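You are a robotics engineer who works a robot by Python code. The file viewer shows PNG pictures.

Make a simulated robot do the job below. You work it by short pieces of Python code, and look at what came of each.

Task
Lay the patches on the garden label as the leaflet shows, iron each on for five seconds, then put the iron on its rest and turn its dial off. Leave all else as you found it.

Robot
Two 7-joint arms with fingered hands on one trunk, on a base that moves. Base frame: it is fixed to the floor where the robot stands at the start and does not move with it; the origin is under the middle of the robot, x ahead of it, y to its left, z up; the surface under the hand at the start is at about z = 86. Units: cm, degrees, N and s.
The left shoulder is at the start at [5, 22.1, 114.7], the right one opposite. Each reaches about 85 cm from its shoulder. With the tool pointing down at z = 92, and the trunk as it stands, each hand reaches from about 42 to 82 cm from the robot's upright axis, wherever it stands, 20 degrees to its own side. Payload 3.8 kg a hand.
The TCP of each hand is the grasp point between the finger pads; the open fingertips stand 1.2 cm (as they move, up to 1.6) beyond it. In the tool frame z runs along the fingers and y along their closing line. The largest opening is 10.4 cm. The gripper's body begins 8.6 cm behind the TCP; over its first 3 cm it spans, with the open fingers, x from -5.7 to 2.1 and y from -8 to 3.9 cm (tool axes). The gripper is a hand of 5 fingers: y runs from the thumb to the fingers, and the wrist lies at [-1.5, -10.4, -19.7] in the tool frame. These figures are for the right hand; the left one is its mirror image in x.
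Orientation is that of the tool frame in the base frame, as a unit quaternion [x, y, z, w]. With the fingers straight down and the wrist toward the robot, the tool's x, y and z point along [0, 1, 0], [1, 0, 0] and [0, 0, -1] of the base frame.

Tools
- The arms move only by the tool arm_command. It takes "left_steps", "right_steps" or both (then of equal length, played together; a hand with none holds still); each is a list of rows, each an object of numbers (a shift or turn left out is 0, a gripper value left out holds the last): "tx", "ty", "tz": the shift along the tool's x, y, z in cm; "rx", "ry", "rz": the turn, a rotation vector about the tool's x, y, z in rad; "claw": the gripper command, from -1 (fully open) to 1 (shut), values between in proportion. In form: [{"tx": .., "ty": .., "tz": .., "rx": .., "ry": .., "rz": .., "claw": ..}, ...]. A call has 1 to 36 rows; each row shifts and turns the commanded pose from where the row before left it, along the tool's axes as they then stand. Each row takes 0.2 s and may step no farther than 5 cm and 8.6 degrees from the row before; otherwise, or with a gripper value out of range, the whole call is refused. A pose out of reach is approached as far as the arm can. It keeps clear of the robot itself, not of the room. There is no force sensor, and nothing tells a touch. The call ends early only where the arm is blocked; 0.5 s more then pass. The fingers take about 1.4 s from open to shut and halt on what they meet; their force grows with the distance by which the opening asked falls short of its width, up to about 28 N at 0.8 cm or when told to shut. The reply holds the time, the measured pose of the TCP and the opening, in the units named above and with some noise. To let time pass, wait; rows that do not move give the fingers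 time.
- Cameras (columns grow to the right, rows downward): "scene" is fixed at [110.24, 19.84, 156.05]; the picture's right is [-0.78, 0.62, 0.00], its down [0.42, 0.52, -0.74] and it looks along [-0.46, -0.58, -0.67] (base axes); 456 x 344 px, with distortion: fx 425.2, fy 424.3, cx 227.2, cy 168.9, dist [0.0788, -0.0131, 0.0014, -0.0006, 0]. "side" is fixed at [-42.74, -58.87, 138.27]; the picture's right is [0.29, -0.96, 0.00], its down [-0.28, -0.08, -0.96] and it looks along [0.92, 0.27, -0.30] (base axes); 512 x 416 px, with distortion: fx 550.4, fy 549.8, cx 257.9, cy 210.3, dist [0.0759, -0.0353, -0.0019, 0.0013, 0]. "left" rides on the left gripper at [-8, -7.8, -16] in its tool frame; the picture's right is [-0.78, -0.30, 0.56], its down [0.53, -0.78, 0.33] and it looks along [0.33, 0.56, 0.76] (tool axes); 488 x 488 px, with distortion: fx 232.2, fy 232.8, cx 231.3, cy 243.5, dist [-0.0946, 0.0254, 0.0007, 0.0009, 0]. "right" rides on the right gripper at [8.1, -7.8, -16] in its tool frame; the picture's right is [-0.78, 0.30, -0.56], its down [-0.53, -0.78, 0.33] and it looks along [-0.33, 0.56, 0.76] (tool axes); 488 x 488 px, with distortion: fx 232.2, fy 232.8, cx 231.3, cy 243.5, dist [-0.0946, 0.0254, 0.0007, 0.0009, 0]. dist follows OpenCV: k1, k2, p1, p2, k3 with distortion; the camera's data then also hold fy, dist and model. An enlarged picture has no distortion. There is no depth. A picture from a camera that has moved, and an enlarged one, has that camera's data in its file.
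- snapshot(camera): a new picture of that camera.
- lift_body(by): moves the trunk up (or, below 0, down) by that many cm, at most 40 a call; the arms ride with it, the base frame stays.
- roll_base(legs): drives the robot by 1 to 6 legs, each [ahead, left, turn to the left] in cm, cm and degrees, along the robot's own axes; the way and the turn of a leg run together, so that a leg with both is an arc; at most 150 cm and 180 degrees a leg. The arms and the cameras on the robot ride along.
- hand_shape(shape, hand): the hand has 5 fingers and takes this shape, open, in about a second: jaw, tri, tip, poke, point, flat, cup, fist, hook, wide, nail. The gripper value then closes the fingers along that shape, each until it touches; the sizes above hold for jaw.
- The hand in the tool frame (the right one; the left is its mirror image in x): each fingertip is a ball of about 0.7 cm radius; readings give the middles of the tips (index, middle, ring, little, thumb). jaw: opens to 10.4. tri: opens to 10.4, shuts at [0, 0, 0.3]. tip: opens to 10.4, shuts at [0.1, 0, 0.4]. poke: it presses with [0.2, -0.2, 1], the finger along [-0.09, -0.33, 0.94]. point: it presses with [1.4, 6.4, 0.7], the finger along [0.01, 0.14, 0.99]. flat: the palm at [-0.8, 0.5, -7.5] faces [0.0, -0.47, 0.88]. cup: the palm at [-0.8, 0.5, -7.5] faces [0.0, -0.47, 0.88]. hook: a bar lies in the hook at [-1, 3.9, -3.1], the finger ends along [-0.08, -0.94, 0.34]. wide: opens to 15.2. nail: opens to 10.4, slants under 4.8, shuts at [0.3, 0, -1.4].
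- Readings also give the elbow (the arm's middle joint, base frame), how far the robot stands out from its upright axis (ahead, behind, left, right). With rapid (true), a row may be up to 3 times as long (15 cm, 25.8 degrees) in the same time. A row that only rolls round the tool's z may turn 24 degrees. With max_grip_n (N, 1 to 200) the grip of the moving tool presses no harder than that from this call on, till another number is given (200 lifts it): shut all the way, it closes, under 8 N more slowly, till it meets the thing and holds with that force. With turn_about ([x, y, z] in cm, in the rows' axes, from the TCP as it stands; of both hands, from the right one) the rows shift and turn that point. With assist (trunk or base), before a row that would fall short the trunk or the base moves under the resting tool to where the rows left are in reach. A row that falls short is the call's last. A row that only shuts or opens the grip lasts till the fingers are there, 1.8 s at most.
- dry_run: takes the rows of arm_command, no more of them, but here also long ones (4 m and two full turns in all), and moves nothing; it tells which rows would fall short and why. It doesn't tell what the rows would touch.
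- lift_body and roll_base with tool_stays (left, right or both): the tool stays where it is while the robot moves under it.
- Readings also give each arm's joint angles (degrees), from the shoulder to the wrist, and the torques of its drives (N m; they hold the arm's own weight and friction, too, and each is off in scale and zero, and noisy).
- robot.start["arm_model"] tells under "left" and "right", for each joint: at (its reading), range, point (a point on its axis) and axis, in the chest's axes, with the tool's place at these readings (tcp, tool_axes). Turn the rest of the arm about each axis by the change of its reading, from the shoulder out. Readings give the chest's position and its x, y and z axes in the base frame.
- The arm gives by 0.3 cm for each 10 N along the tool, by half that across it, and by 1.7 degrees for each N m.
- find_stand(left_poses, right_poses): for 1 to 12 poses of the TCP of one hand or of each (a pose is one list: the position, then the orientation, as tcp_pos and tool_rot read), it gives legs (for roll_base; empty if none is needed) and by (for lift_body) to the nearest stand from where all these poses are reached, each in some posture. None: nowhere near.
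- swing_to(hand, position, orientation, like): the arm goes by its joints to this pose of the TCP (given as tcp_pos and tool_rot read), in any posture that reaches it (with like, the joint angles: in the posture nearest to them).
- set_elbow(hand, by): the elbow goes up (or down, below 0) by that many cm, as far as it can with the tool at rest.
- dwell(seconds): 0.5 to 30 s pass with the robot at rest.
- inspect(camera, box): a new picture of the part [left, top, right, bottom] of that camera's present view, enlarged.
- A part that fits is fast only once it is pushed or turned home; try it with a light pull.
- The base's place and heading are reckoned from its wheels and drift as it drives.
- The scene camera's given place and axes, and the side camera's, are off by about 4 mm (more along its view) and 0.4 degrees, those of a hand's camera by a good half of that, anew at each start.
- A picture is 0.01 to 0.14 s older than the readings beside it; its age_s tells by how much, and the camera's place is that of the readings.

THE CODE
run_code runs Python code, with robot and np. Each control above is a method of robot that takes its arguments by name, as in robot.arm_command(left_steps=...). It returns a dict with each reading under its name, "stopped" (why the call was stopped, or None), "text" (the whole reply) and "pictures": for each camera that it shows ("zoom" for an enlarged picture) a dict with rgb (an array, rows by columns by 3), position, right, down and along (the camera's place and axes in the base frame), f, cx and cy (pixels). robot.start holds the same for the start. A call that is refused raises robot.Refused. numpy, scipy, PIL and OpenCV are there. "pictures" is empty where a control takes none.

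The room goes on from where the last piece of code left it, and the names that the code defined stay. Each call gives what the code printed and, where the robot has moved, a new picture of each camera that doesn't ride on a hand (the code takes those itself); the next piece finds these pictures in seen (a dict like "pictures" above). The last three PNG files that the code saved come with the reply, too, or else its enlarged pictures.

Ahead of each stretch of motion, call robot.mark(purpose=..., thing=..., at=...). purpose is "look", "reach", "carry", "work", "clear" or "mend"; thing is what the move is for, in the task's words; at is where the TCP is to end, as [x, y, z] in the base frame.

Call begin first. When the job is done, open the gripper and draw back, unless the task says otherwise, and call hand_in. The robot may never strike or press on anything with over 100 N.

Request:
begin()

```text
The code runs in /workdir/runs/start0.
clock: 0.0
left_tcp_pos: [60.53, -0.12, 106.53]
left_tool_rot: [0.707, 0.708, 0.0, 0.0]
left_finger_gap: 10.34
left_shape: jaw
left_fingertips: [[-0.53, 5.84, 0.28], [1.1, 5.97, 0.37], [2.8, 5.95, 0.02], [4.27, 5.66, -1.84], [0.03, -5.89, 0.15]]
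left_joint angles: [103.5, 18.6, -77.8, 81.6, -119.7, 86.8, -119.4]
left_joint torques: [15.32, 0.38, 7.15, 2.18, -0.5, -0.53, 0.19]
left_elbow: [33.26, 28.88, 117.84]
right_tcp_pos: [43.84, -40.27, 104.01]
right_tool_rot: [0.707, 0.707, 0.0, -0.001]
right_finger_gap: 10.35
right_shape: jaw
right_fingertips: [[0.56, 5.87, 0.3], [-1.09, 5.9, 0.4], [-2.8, 5.95, 0.02], [-4.27, 5.71, -1.93], [0.06, -5.84, 0.12]]
right_joint angles: [18.7, 58.2, 24.7, 121.1, 62.9, -99.8, 14.8]
right_joint torques: [7.81, 9.6, 5.04, 2.19, -0.17, 0.78, 0.06]
right_elbow: [10.17, -47.29, 100.93]
trunk travel left (down, up): [-22.5, 23.1]
robot x, y, heading: [0.37, -0.27, -0.3]
stands out: [68.1, 37.4, 35.8, 54.9]
chest position: [1.07, 0.08, 115.18]
chest axes: [[0.99, 0.0, -0.1411], [0.0, 1.0, 0.0001], [0.1411, -0.0001, 0.99]]
at 0 s; pictures: scene, side
```

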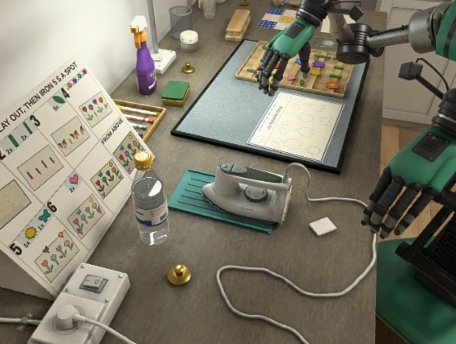

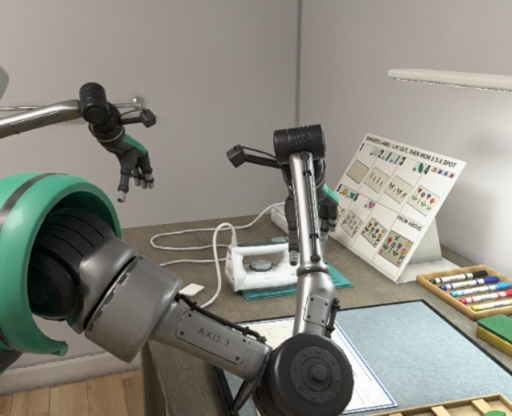

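```python
from PIL import Image
import cv2, os
print(robot.start.keys())
print(robot.start['arm_model'])
def save(p,name,scale=1):
    im=Image.fromarray(p['rgb'].astype(np.uint8))
    if scale!=1: im=im.resize((int(im.width*scale),int(im.height*scale)),Image.LANCZOS)
    im.save(name)
r=robot.inspect(camera='side',box=[325,120,475,290]); print(r['text']); z1=r['pictures']['zoom']; save(z1,'leaf_side.png')
print({k:v for k,v in z1.items() if k!='rgb'}, z1['rgb'].shape)
L0=robot.snapshot(camera='left')['pictures']['left']; save(L0,'L0.png',2)
R0=robot.snapshot(camera='right')['pictures']['right']; save(R0,'R0.png',2)
print({k:v for k,v in L0.items() if k!='rgb'})
```

```text
dict_keys(['stopped', 'text', 'clock', 'left_tcp_pos', 'left_tool_rot', 'left_finger_gap', 'left_shape', 'left_fingertips', 'left_joint angles', 'left_joint torques', 'left_elbow', 'right_tcp_pos', 'right_tool_rot', 'right_finger_gap', 'right_shape', 'right_fingertips', 'right_joint angles', 'right_joint torques', 'right_elbow', 'trunk travel left (down, up)', 'robot x, y, heading', 'stands out', 'chest position', 'chest axes', 'pictures', 'arm_model'])
{'left': {'at': [103.47, 18.58, -77.77, 81.59, -119.66, 86.8, -119.4], 'range': [[-66.0, 170.0], [-23.0, 147.0], [-147.0, 147.0], [2.0, 144.0], [-164.0, 164.0], [-115.0, 115.0], [-172.0, 172.0]], 'point': [[3.97, 15.22, 0.02], [3.97, 22.12, 0.02], [12.04, 24.91, 1.96], [31.63, 28.69, 7.3], [38.27, 20.89, 11.06], [46.86, 1.49, 17.93], [50.76, 1.49, 14.05]], 'axis': [[0.0, -1.0, 0.0001], [-0.2332, 0.0001, 0.9724], [-0.9217, -0.3187, -0.2211], [0.2936, -0.2009, -0.9346], [-0.3854, 0.8698, -0.3081], [0.6149, 0.4911, 0.6171], [-0.7085, 0.0001, 0.7058]], 'slides': [False, False, False, False, False, False, False], 'tcp': [59.98, -0.01, -0.12], 'tool_axes':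 [[0.0, 1.0, -0.0002], [0.99, 0.0, 0.1411], [0.1411, -0.0002, -0.99]]}, 'right': {'at': [18.7, 58.21, 24.68, 121.12, 62.92, -99.82, 14.76], 'range': [[-66.0, 170.0], [-23.0, 147.0], [-147.0, 147.0], [2.0, 144.0], [-164.0, 164.0], [-115.0, 115.0], [-172.0, 172.0]], 'point': [[3.97, -15.2, 0.02], [3.97, -22.1, 0.02], [5.45, -29.55, -4.35], [11.11, -47.57, -12.68], [18.47, -47.43, -4.64], [30.78, -41.83, 13.09], [34.68, -41.83, 9.21]], 'axis': [[0.0, -1.0, 0.0001], [-0.9471, 0.0, -0.3209], [0.169, -0.8501, -0.4988], [-0.6434, -0.4786, 0.5975], [0.5518, 0.2511, 0.7953], [0.1795, -0.967, 0.1807], [0.7083, -0.0005, -0.7059]], 'slides': [False, False, False, False, False, False, False], 'tcp': [43.9, -40.34, -4.96], 'tool_axes': [[0.0003, 1.0, -0.0003], [0.99, -0.0003, 0.1408], [0.1408, -0.0004, -0.99]]}}
2.45 times; it has an f, cx and cy of its own
{'position': array([-42.74, -58.87, 138.27]), 'right': array([ 0.2856, -0.9584,  0.    ]), 'down': array([-0.2839, -0.0846, -0.9551]), 'along': array([ 0.9153,  0.2728, -0.2963]), 'f': 1349.8, 'cx': -89.1, 'cy': 220.5, 'age_s': 0.116} (416, 512, 3)
{'position': array([ 52.73,  -8.13, 122.66]), 'right': array([-0.2973, -0.7761, -0.5561]), 'down': array([-0.7765,  0.5354, -0.3322]), 'along': array([ 0.5556,  0.333 , -0.7619]), 'f': 232.2, 'cx': 231.3, 'cy': 243.5, 'fy': 232.8, 'dist': array([-0.0946,  0.0254,  0.0007,  0.0009,  0.    ]), 'model': 'radial', 'age_s': 0.12}
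at 0 s; pictures: leaf_side.png, L0.png, R0.png
```

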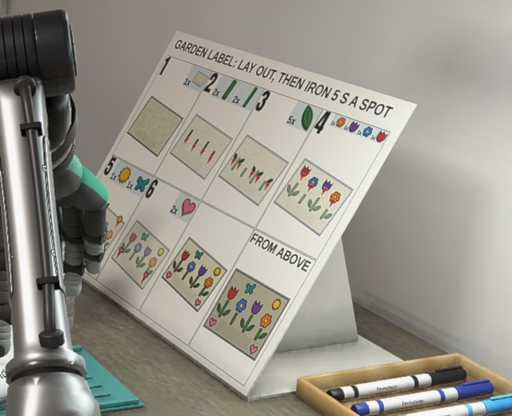

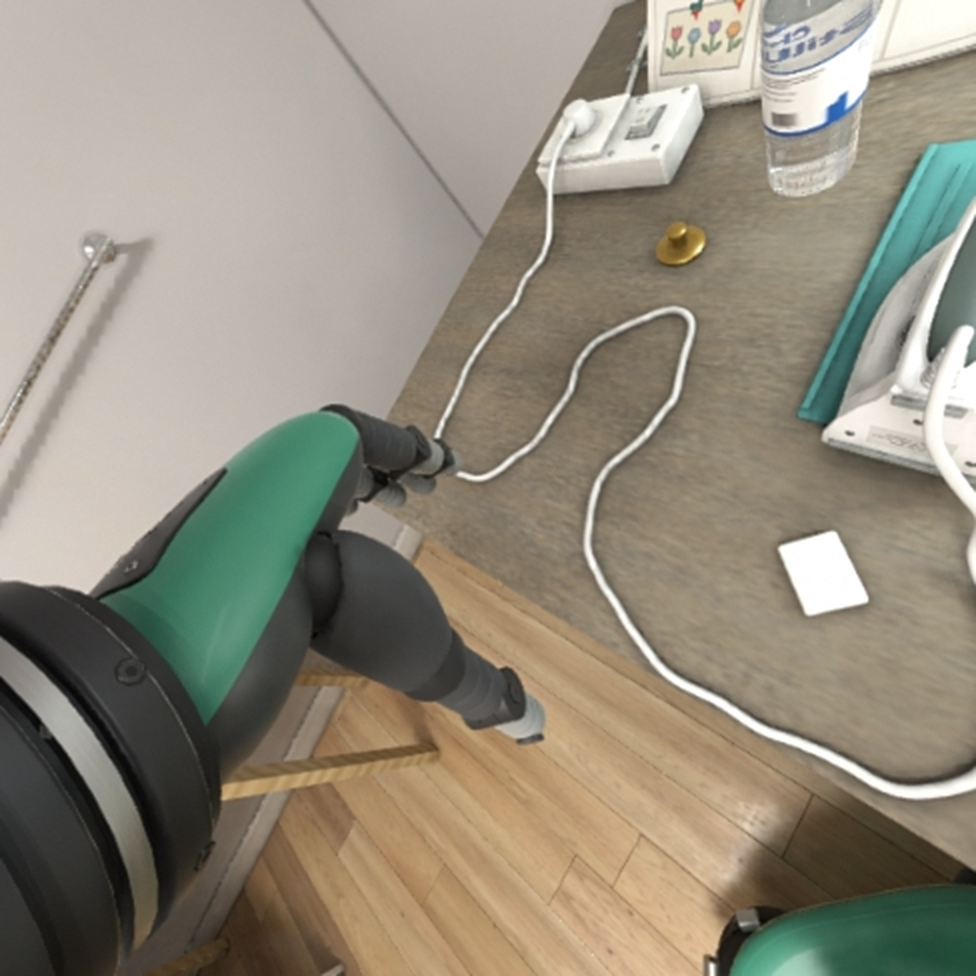

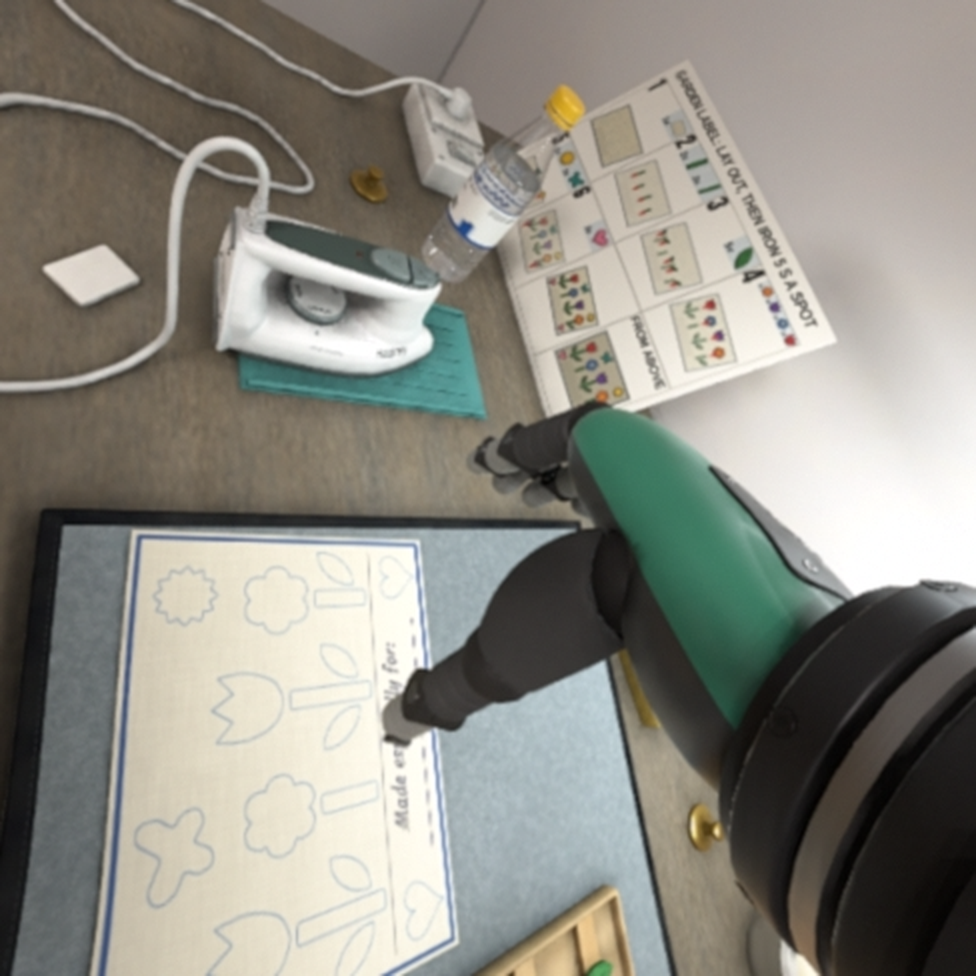

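```python
def zoom(cam,box,name,scale=2):
    r=robot.inspect(camera=cam,box=box); p=r['pictures']['zoom']; save(p,name,scale); return p
a=zoom('scene',[0,50,170,300],'a.png',3)
b=zoom('scene',[225,25,365,115],'b.png',2.5)
c=zoom('right',[240,20,430,220],'c.png',2)
```

```text
at 0 s; pictures: a.png, b.png, c.png
```

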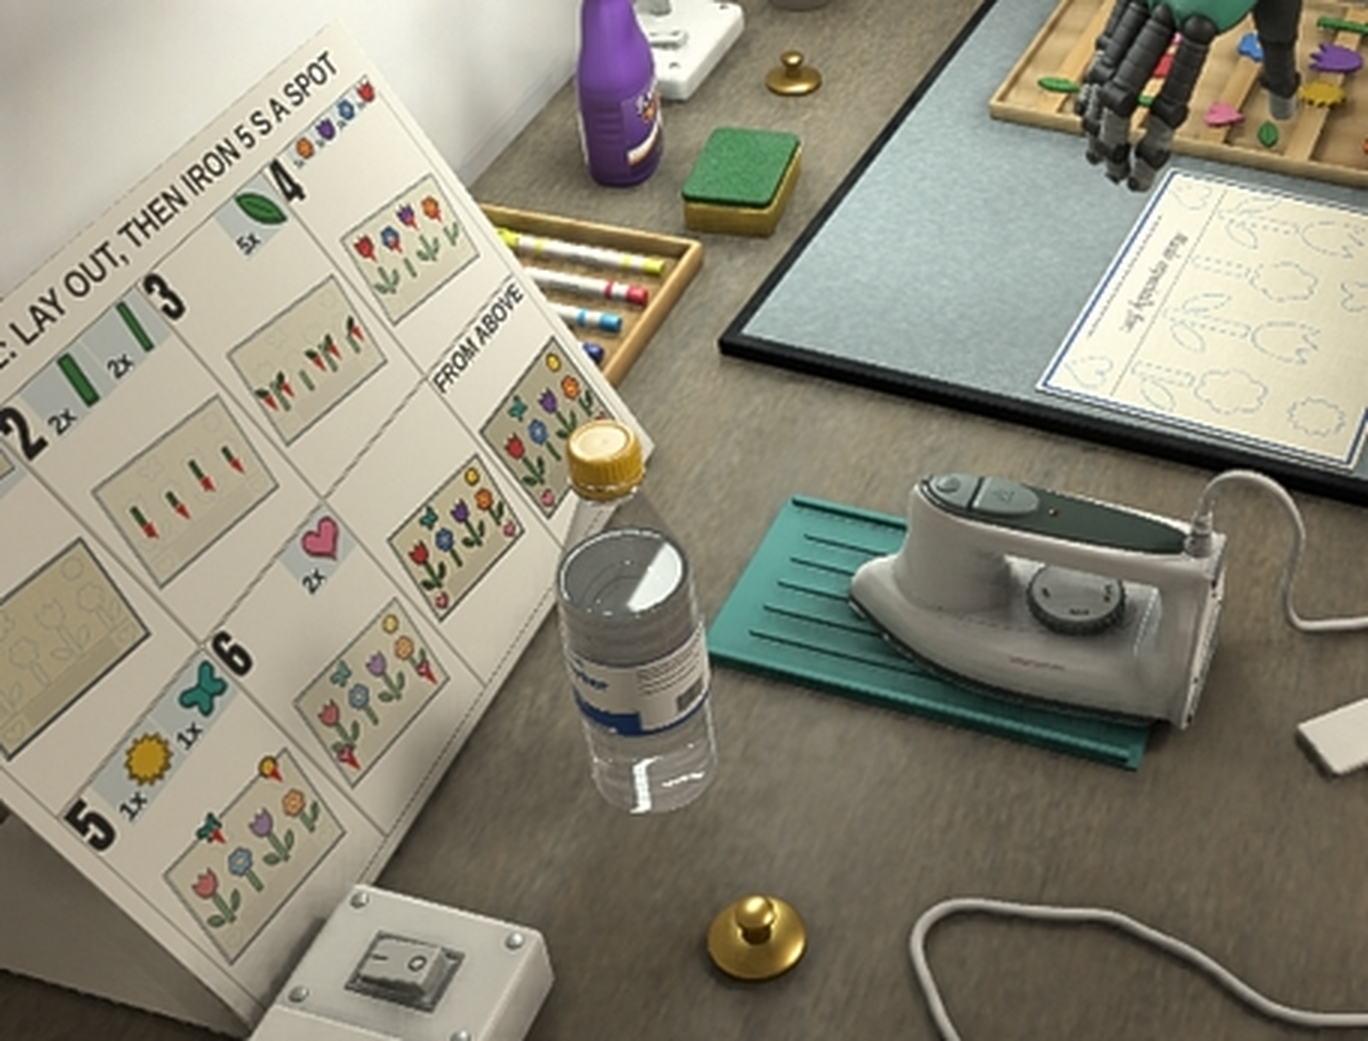

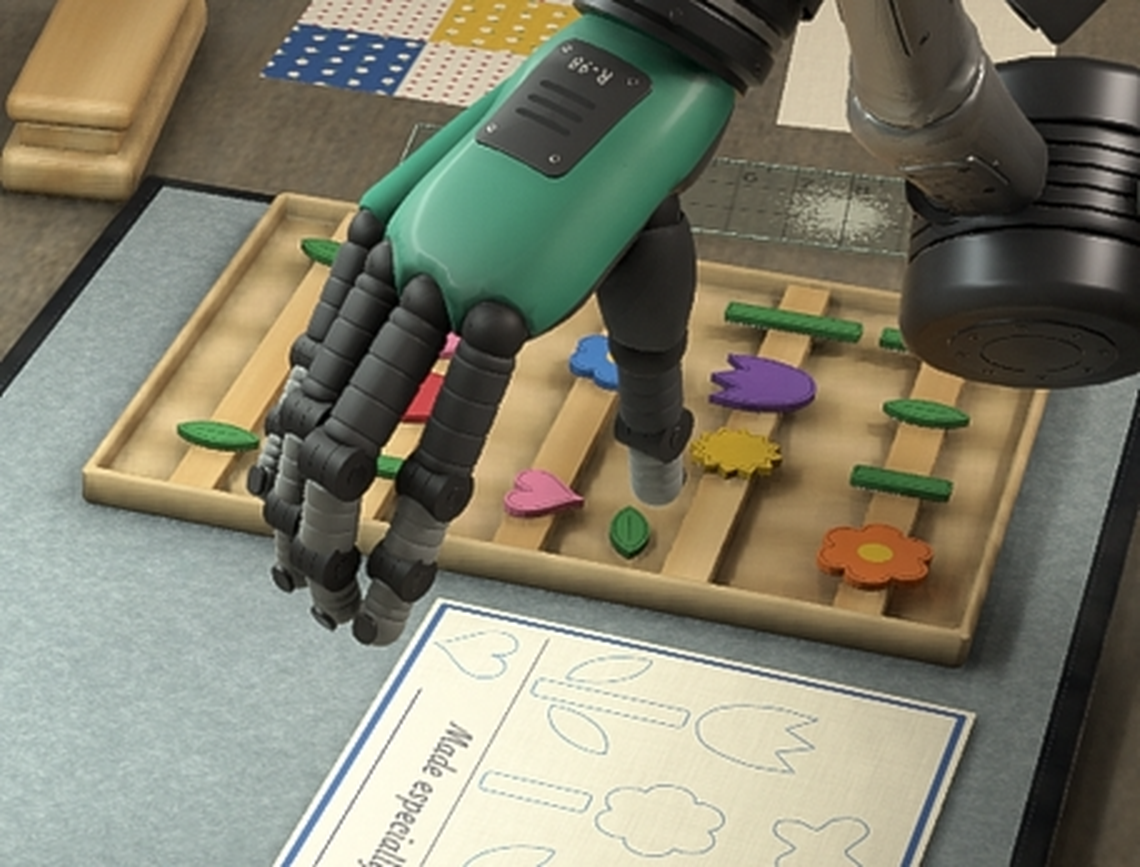

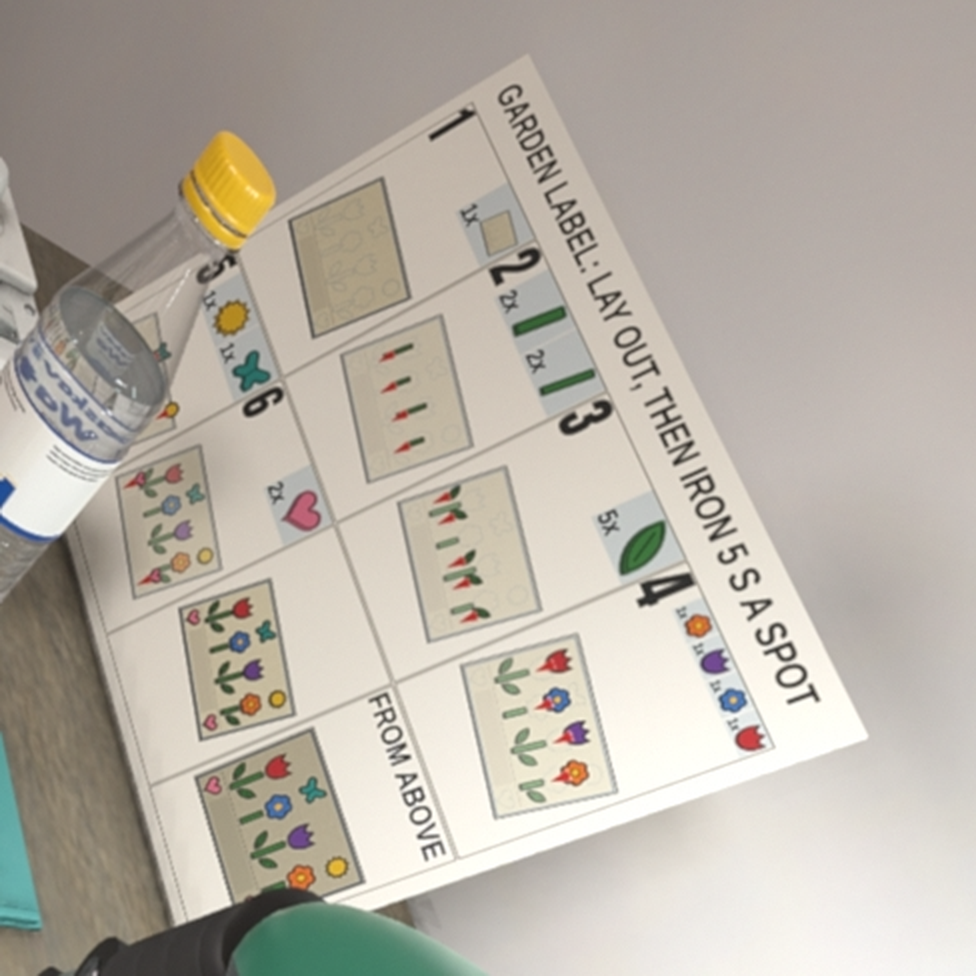

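```python
a=zoom('scene',[195,150,305,235],'a.png',2.5); iron_s=a
b=zoom('scene',[50,255,140,340],'b.png',2); sw_s=b
c=zoom('right',[95,85,235,205],'c.png',2); iron_r=c
```

```text
at 0 s; pictures: a.png, b.png, c.png
```

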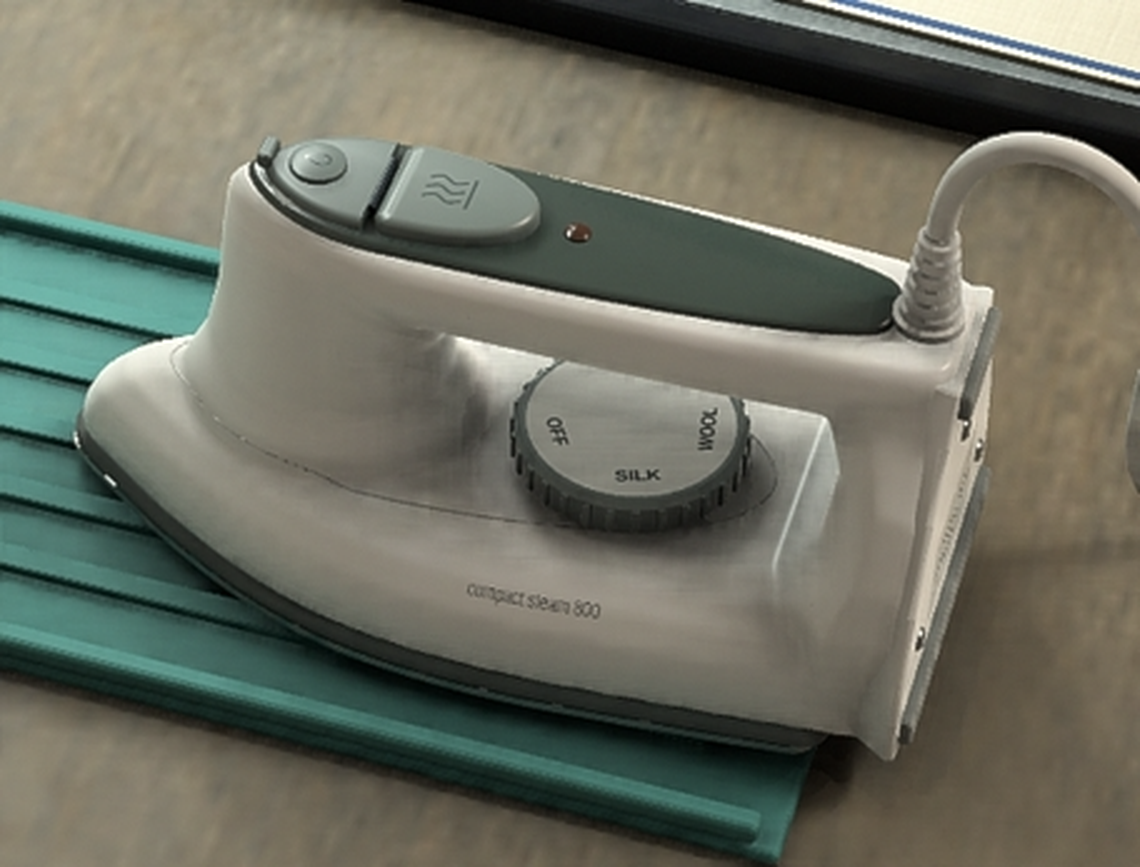

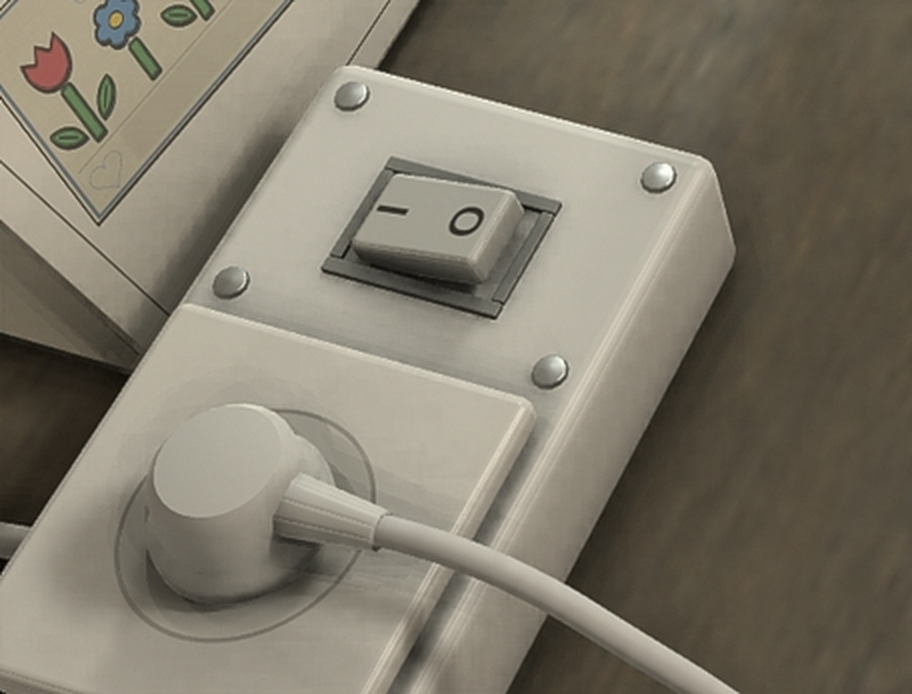

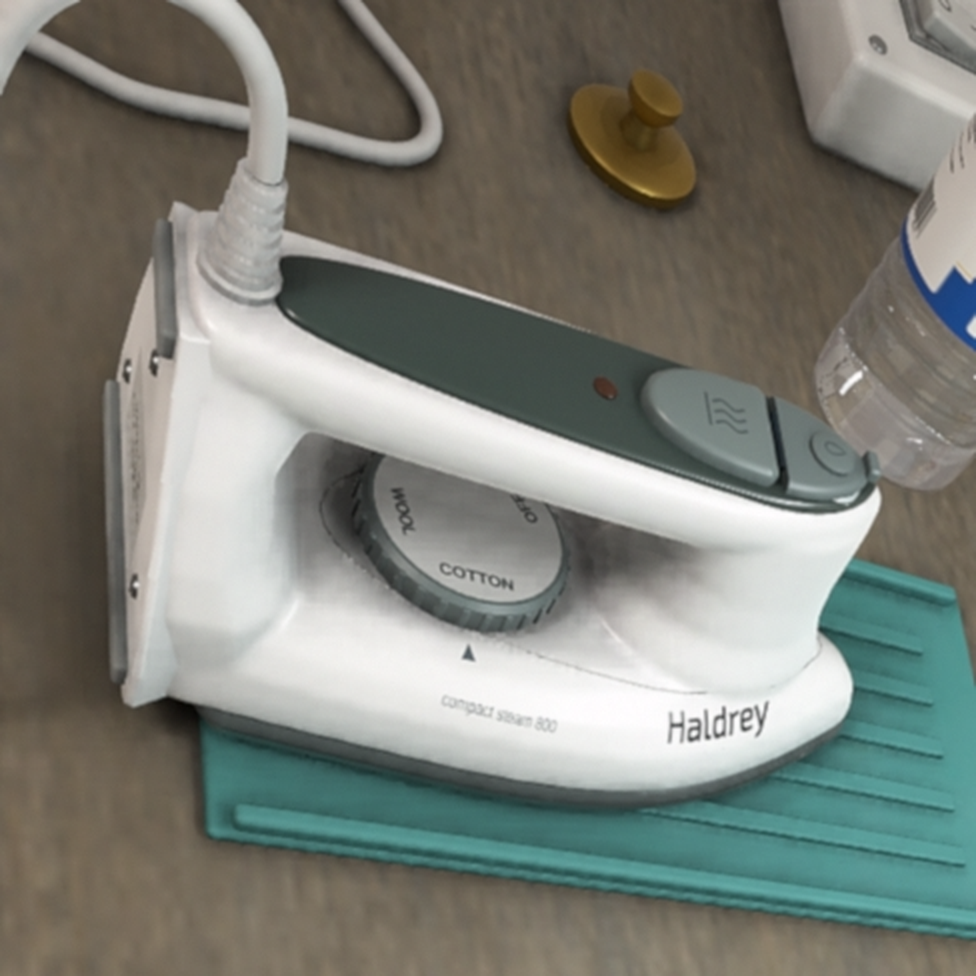

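```python
from scipy.spatial.transform import Rotation as Rot
def K(p):
    return np.array([[p['f'],0,p['cx']],[0,p.get('fy',p['f']),p['cy']],[0,0,1.]]), np.array(p.get('dist',np.zeros(5)),float)
def Rc(p):
    M=np.array([p['right'],p['down'],p['along']],float)
    u,s,vt=np.linalg.svd(M); return u@vt
def ray(p,u,v):
    k,d=K(p); xy=cv2.undistortPointsIter(np.array([[[u,v]]],float),k,d,None,None,(3,50,1e-9))[0,0]
    r=Rc(p).T@np.array([xy[0],xy[1],1.]); return r/np.linalg.norm(r)
def onz(p,u,v,z):
    r=ray(p,u,v); o=np.array(p['position'],float); return o+r*(z-o[2])/r[2]
def proj(p,P):
    P=np.atleast_2d(np.array(P,float)); k,d=K(p)
    c=(P-np.array(p['position']))@Rc(p).T
    x=c[:,0]/c[:,2]; y=c[:,1]/c[:,2]; r2=x*x+y*y
    f=1+d[0]*r2+d[1]*r2**2+d[4]*r2**3
    xd=x*f+2*d[2]*x*y+d[3]*(r2+2*x*x); yd=y*f+d[2]*(r2+2*y*y)+2*d[3]*x*y
    o=np.stack([k[0,0]*xd+k[0,2],k[1,1]*yd+k[1,2]],1); o[c[:,2]<=0]=-1e4
    return o
def tri(*obs):
    A=np.zeros((3,3)); b=np.zeros(3); rs=[]
    for p,u,v in obs:
        r=ray(p,u,v); M=np.eye(3)-np.outer(r,r); A+=M; b+=M@np.array(p['position']); rs.append((M,np.array(p['position'])))
    X=np.linalg.solve(A,b); return X,[round(float(np.linalg.norm(M@(X-o))),2) for M,o in rs]
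def ortho(p,x0,x1,y0,y1,z,s=20,grid=0):
    # picture: up = +x, left = +y
    H=int(round((x1-x0)*s)); W=int(round((y1-y0)*s))
    xs=x1-(np.arange(H)+.5)/s; ys=y1-(np.arange(W)+.5)/s
    X,Y=np.meshgrid(xs,ys,indexing='ij')
    uv=proj(p,np.stack([X.ravel(),Y.ravel(),np.full(X.size,z)],1)).astype(np.float32)
    im=cv2.remap(p['rgb'].astype(np.uint8),uv[:,0].reshape(H,W),uv[:,1].reshape(H,W),cv2.INTER_CUBIC)
    if grid:
        im=im.copy(); ov=im.copy()
        for x in np.arange(np.ceil(x0/grid)*grid,x1,grid):
            r=int((x1-x)*s); cv2.line(ov,(0,r),(W,r),(255,255,0),1)
        for y in np.arange(np.ceil(y0/grid)*grid,y1,grid):
            c=int((y1-y)*s); cv2.line(ov,(c,0),(c,H),(255,255,0),1)
        im=cv2.addWeighted(im,.7,ov,.3,0)
        for x in np.arange(np.ceil(x0/grid)*grid,x1,grid):
            cv2.putText(im,'%g'%x,(2,int((x1-x)*s)-2),0,.45,(255,0,0),1)
        for y in np.arange(np.ceil(y0/grid)*grid,y1,grid):
            cv2.putText(im,'%g'%y,(int((y1-y)*s)+2,12),0,.45,(255,0,0),1)
    return im
def sv(im,name): Image.fromarray(im).save(name)
S0=robot.snapshot(camera='scene')['pictures']['scene']; D0=robot.snapshot(camera='side')['pictures']['side']
sv(ortho(S0,20,110,-100,30,86,9,5),'a.png')
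sv(ortho(R0,20,110,-100,30,86,9,5),'b.png')
c=zoom('scene',[0,285,80,344],'c.png',2)
```

```text
at 0 s; pictures: a.png, b.png, c.png
```

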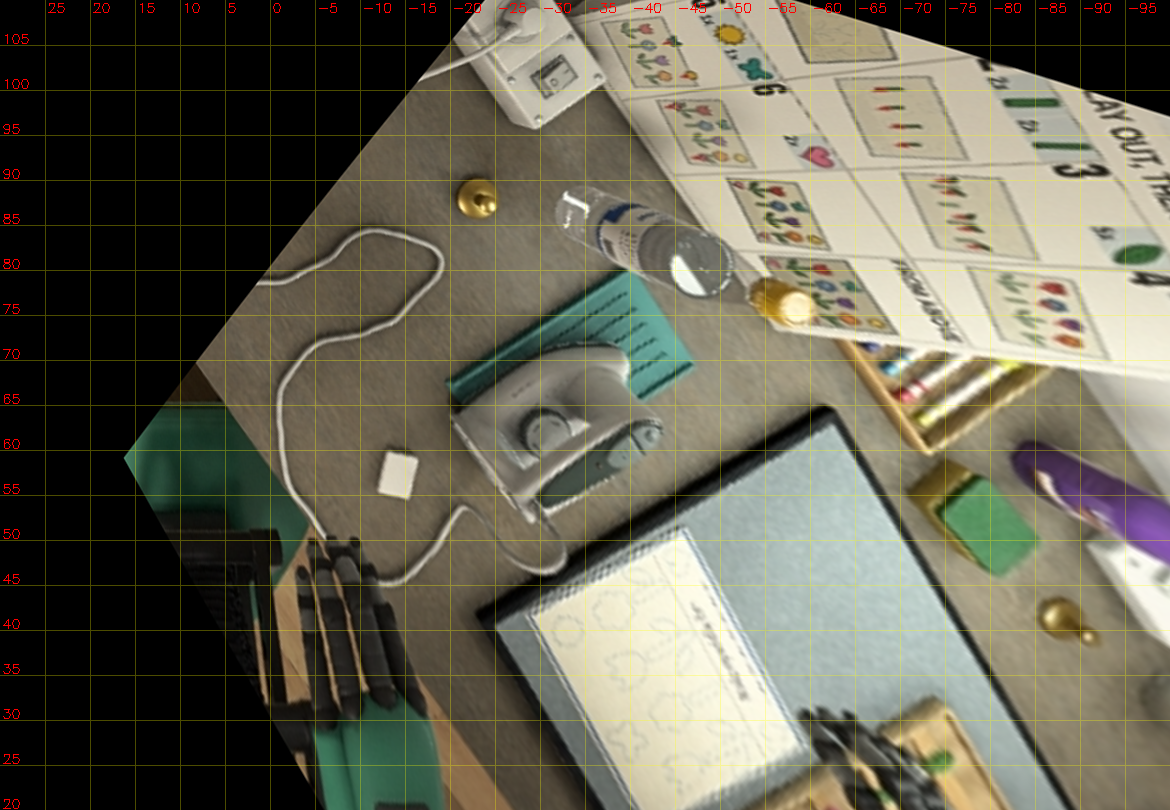

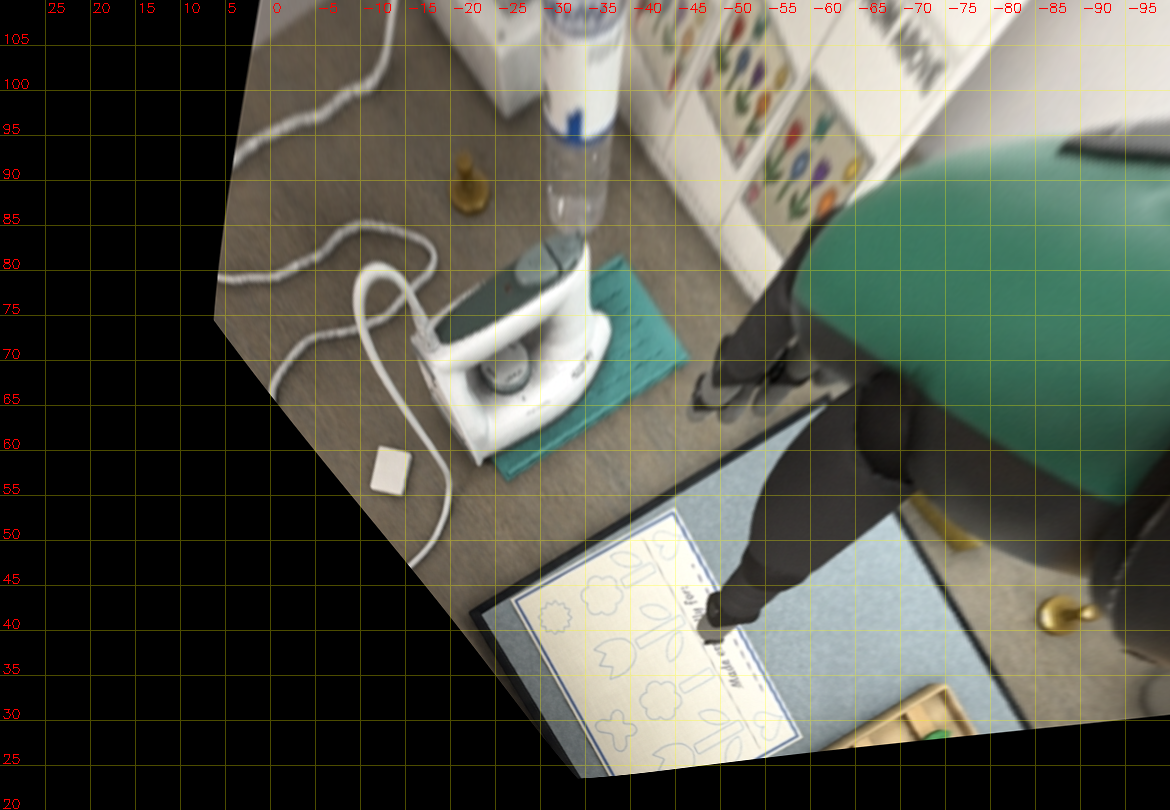

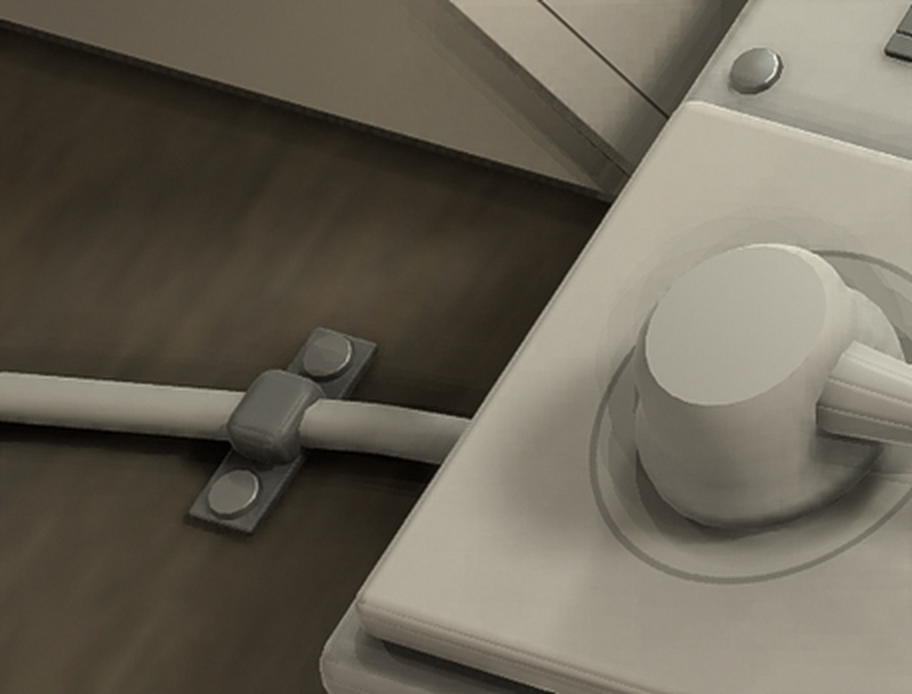

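```python
lab_s=zoom('scene',[240,85,350,168],'a.png',2.5)
lab_r=zoom('right',[20,250,260,488],'b.png',2)
lab_d=zoom('side',[200,290,512,416],'c.png',2.5)
```

```text
at 0 s; pictures: a.png, b.png, c.png
```

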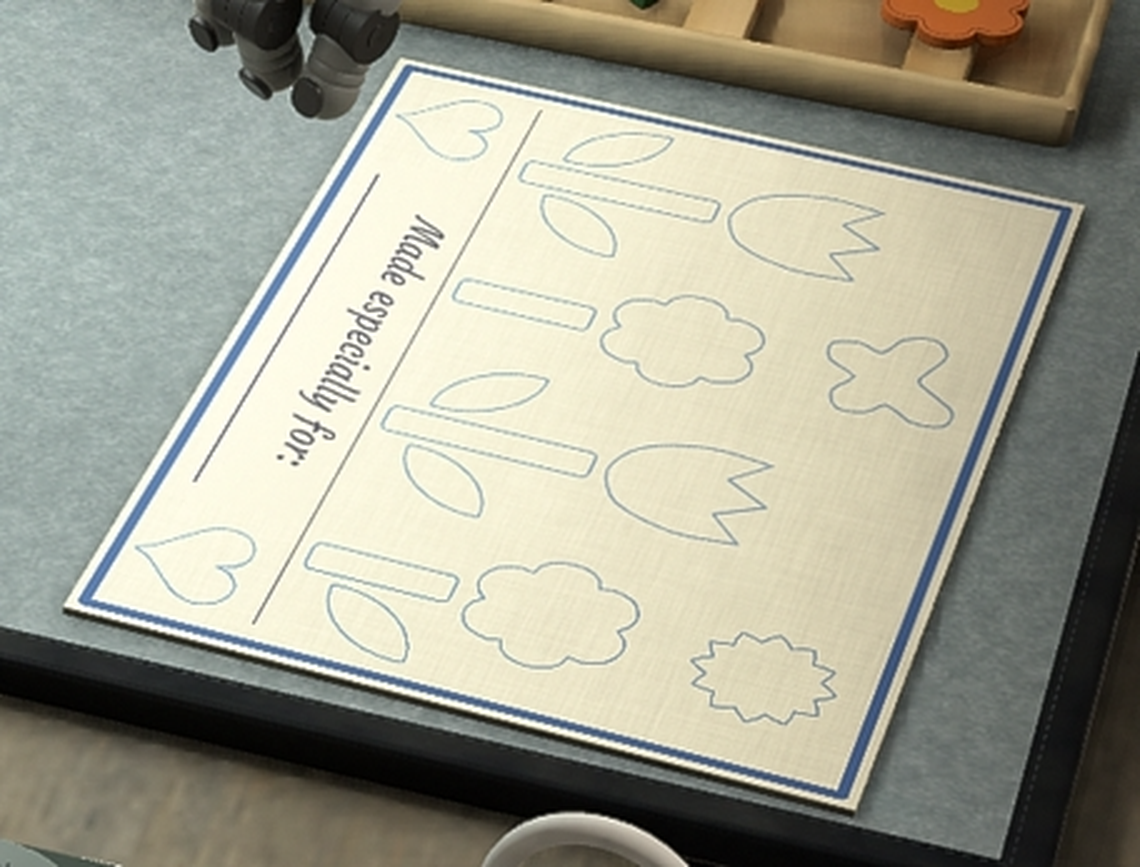

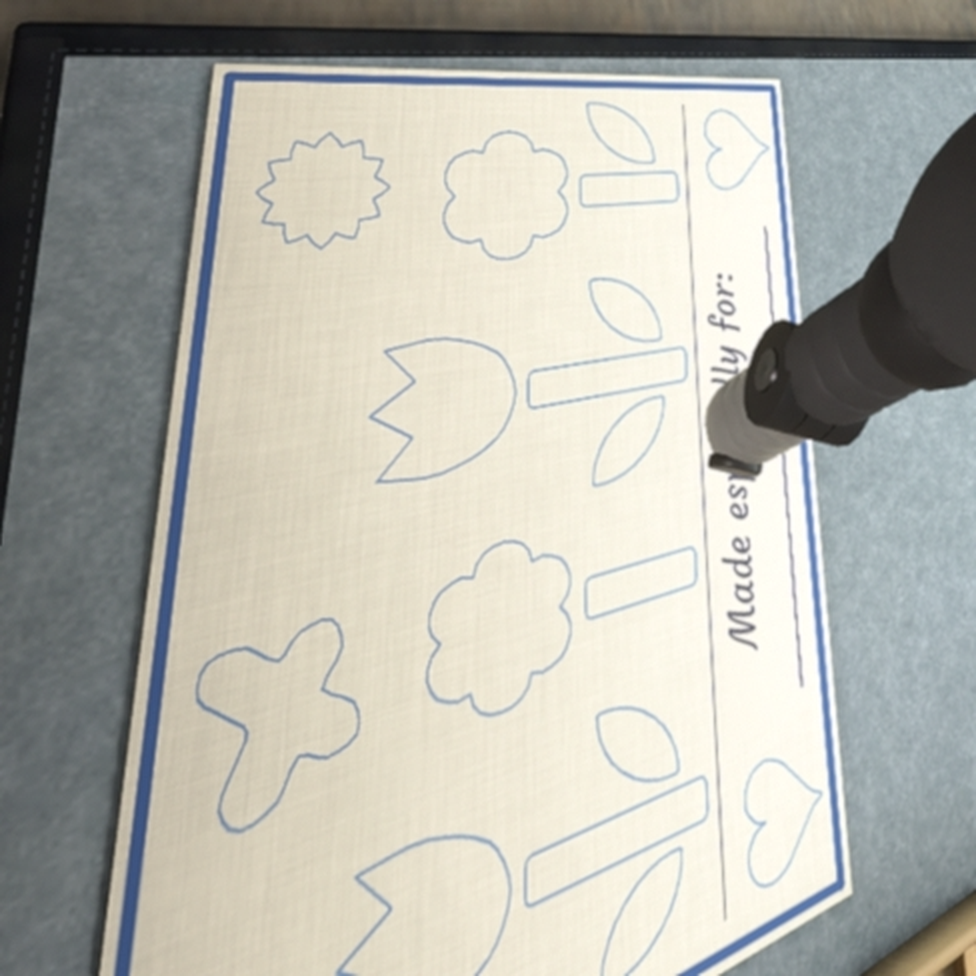

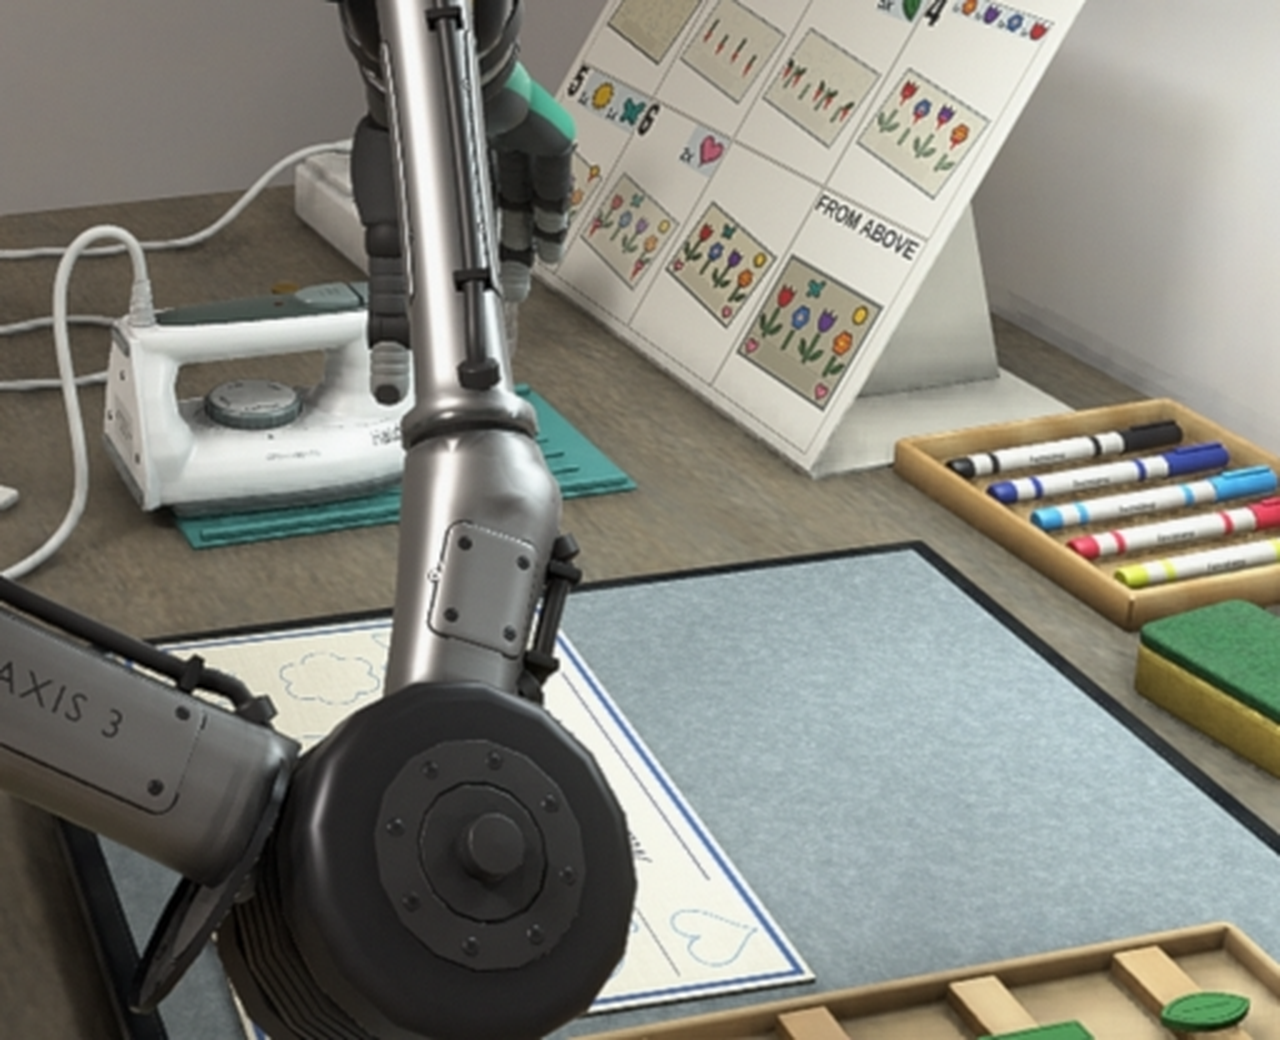

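```python
def o(p,u,v,s): return (p,(u+.5)/s-.5,(v+.5)/s-.5)
print('A',tri(o(lab_s,857,808,2.5),o(lab_r,215,64,2)))
print('B',tri(o(lab_s,63,609,2.5),o(lab_r,779,79,2)))
print('C',tri(o(lab_s,402,59,2.5),o(lab_r,851,893,2)), tri(o(lab_s,402,59,2.5),o(lab_r,851,893,2),o(lab_d,813,981,2.5)))
print('heart tip1',tri(o(lab_s,397,117,2.5),o(lab_r,821,794,2),o(lab_d,757,928,2.5)))
print('heart tip2',tri(o(lab_s,136,548,2.5),o(lab_r,768,149,2)))
print('tulip mid',tri(o(lab_s,767,507,2.5),o(lab_r,370,417,2)))
print('lamp',tri(o(iron_s,577,233,2.5),o(iron_r,604,388,2)))
print('spray btn',tri(o(iron_s,319,160,2.5),o(iron_r,834,450,2)))
print('arrow',tri(o(lab_d,271,437,2.5),o(iron_r,468,653,2)))
print('rest corner',tri(o(lab_d,190,549,2.5),o(iron_r,208,836,2)))
print('screw',tri(o(iron_s,967,431,2.5),o(iron_r,155,362,2)))
for z in (86,86.5,87):
    print(z,[onz(*o(lab_s,u,v,2.5),z).round(2) for u,v in [(857,808),(63,609),(402,59),(1085,204)]])
    print(z,[onz(*o(lab_r,u,v,2),z).round(2) for u,v in [(215,64),(779,79),(851,893)]])
```

```text
A (array([ 43.09717148, -27.09907714,  87.48290963]), [0.08, 0.08])
B (array([ 52.86795733, -44.47828391,  87.44331784]), [0.04, 0.04])
C (array([ 28.34256999, -58.16090585,  87.26685899]), [0.04, 0.04]) (array([ 28.36017291, -58.34106546,  87.28149183]), [0.19, 0.12, 0.31])
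heart tip1 (array([ 30.64502741, -56.1548526 ,  87.35995575]), [0.23, 0.19, 0.41])
heart tip2 (array([ 49.80158838, -45.2506543 ,  87.40587941]), [0.03, 0.03])
tulip mid (array([ 36.02491976, -36.55528009,  87.36313925]), [0.05, 0.05])
lamp (array([ 65.65062514, -28.27392889,  96.00577669]), [0.1, 0.1])
spray btn (array([ 68.72737677, -32.96150139,  96.46490486]), [0.07, 0.07])
arrow (array([ 62.31184854, -28.94081907,  90.06856109]), [0.24, 0.24])
rest corner (array([ 56.34267135, -26.54912403,  86.2328841 ]), [0.12, 0.12])
screw (array([ 61.03369633, -21.22562396,  92.95578607]), [0.09, 0.09])
86 [array([ 41.69, -28.18,  86.  ]), array([ 51.66, -45.88,  86.  ]), array([ 26.85, -59.55,  86.  ]), array([ 17.03, -41.87,  86.  ])]
86 [array([ 43.37, -26.79,  86.  ]), array([ 53.59, -44.98,  86.  ]), array([ 28.05, -59.21,  86.  ])]
86.5 [array([ 42.18, -27.84,  86.5 ]), array([ 52.08, -45.41,  86.5 ]), array([ 27.44, -58.98,  86.5 ]), array([ 17.7 , -41.42,  86.5 ])]
86.5 [array([ 43.26, -26.87,  86.5 ]), array([ 53.33, -44.8 ,  86.5 ]), array([ 28.16, -58.82,  86.5 ])]
87 [array([ 42.67, -27.5 ,  87.  ]), array([ 52.49, -44.94,  87.  ]), array([ 28.04, -58.41,  87.  ]), array([ 18.36, -40.98,  87.  ])]
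87 [array([ 43.15, -26.95,  87.  ]), array([ 53.07, -44.61,  87.  ]), array([ 28.28, -58.42,  87.  ])]
at 0 s; pictures: none, as the robot has not moved
```

```python
tr_s=zoom('scene',[228,30,360,105],'a.png',2.5)
tr_s1=zoom('scene',[285,40,361,97],'t1.png',2)
tr_s2=zoom('scene',[230,35,306,92],'t2.png',2)
tr_d=zoom('side',[400,355,512,416],'b.png',2)
sv(ortho(tr_s,-5,40,-85,-38,88.4,22,5),'c.png')
os.utime('a.png'); os.utime('b.png'); os.utime('c.png')
```

```text
at 0 s; pictures: a.png, b.png, c.png
```

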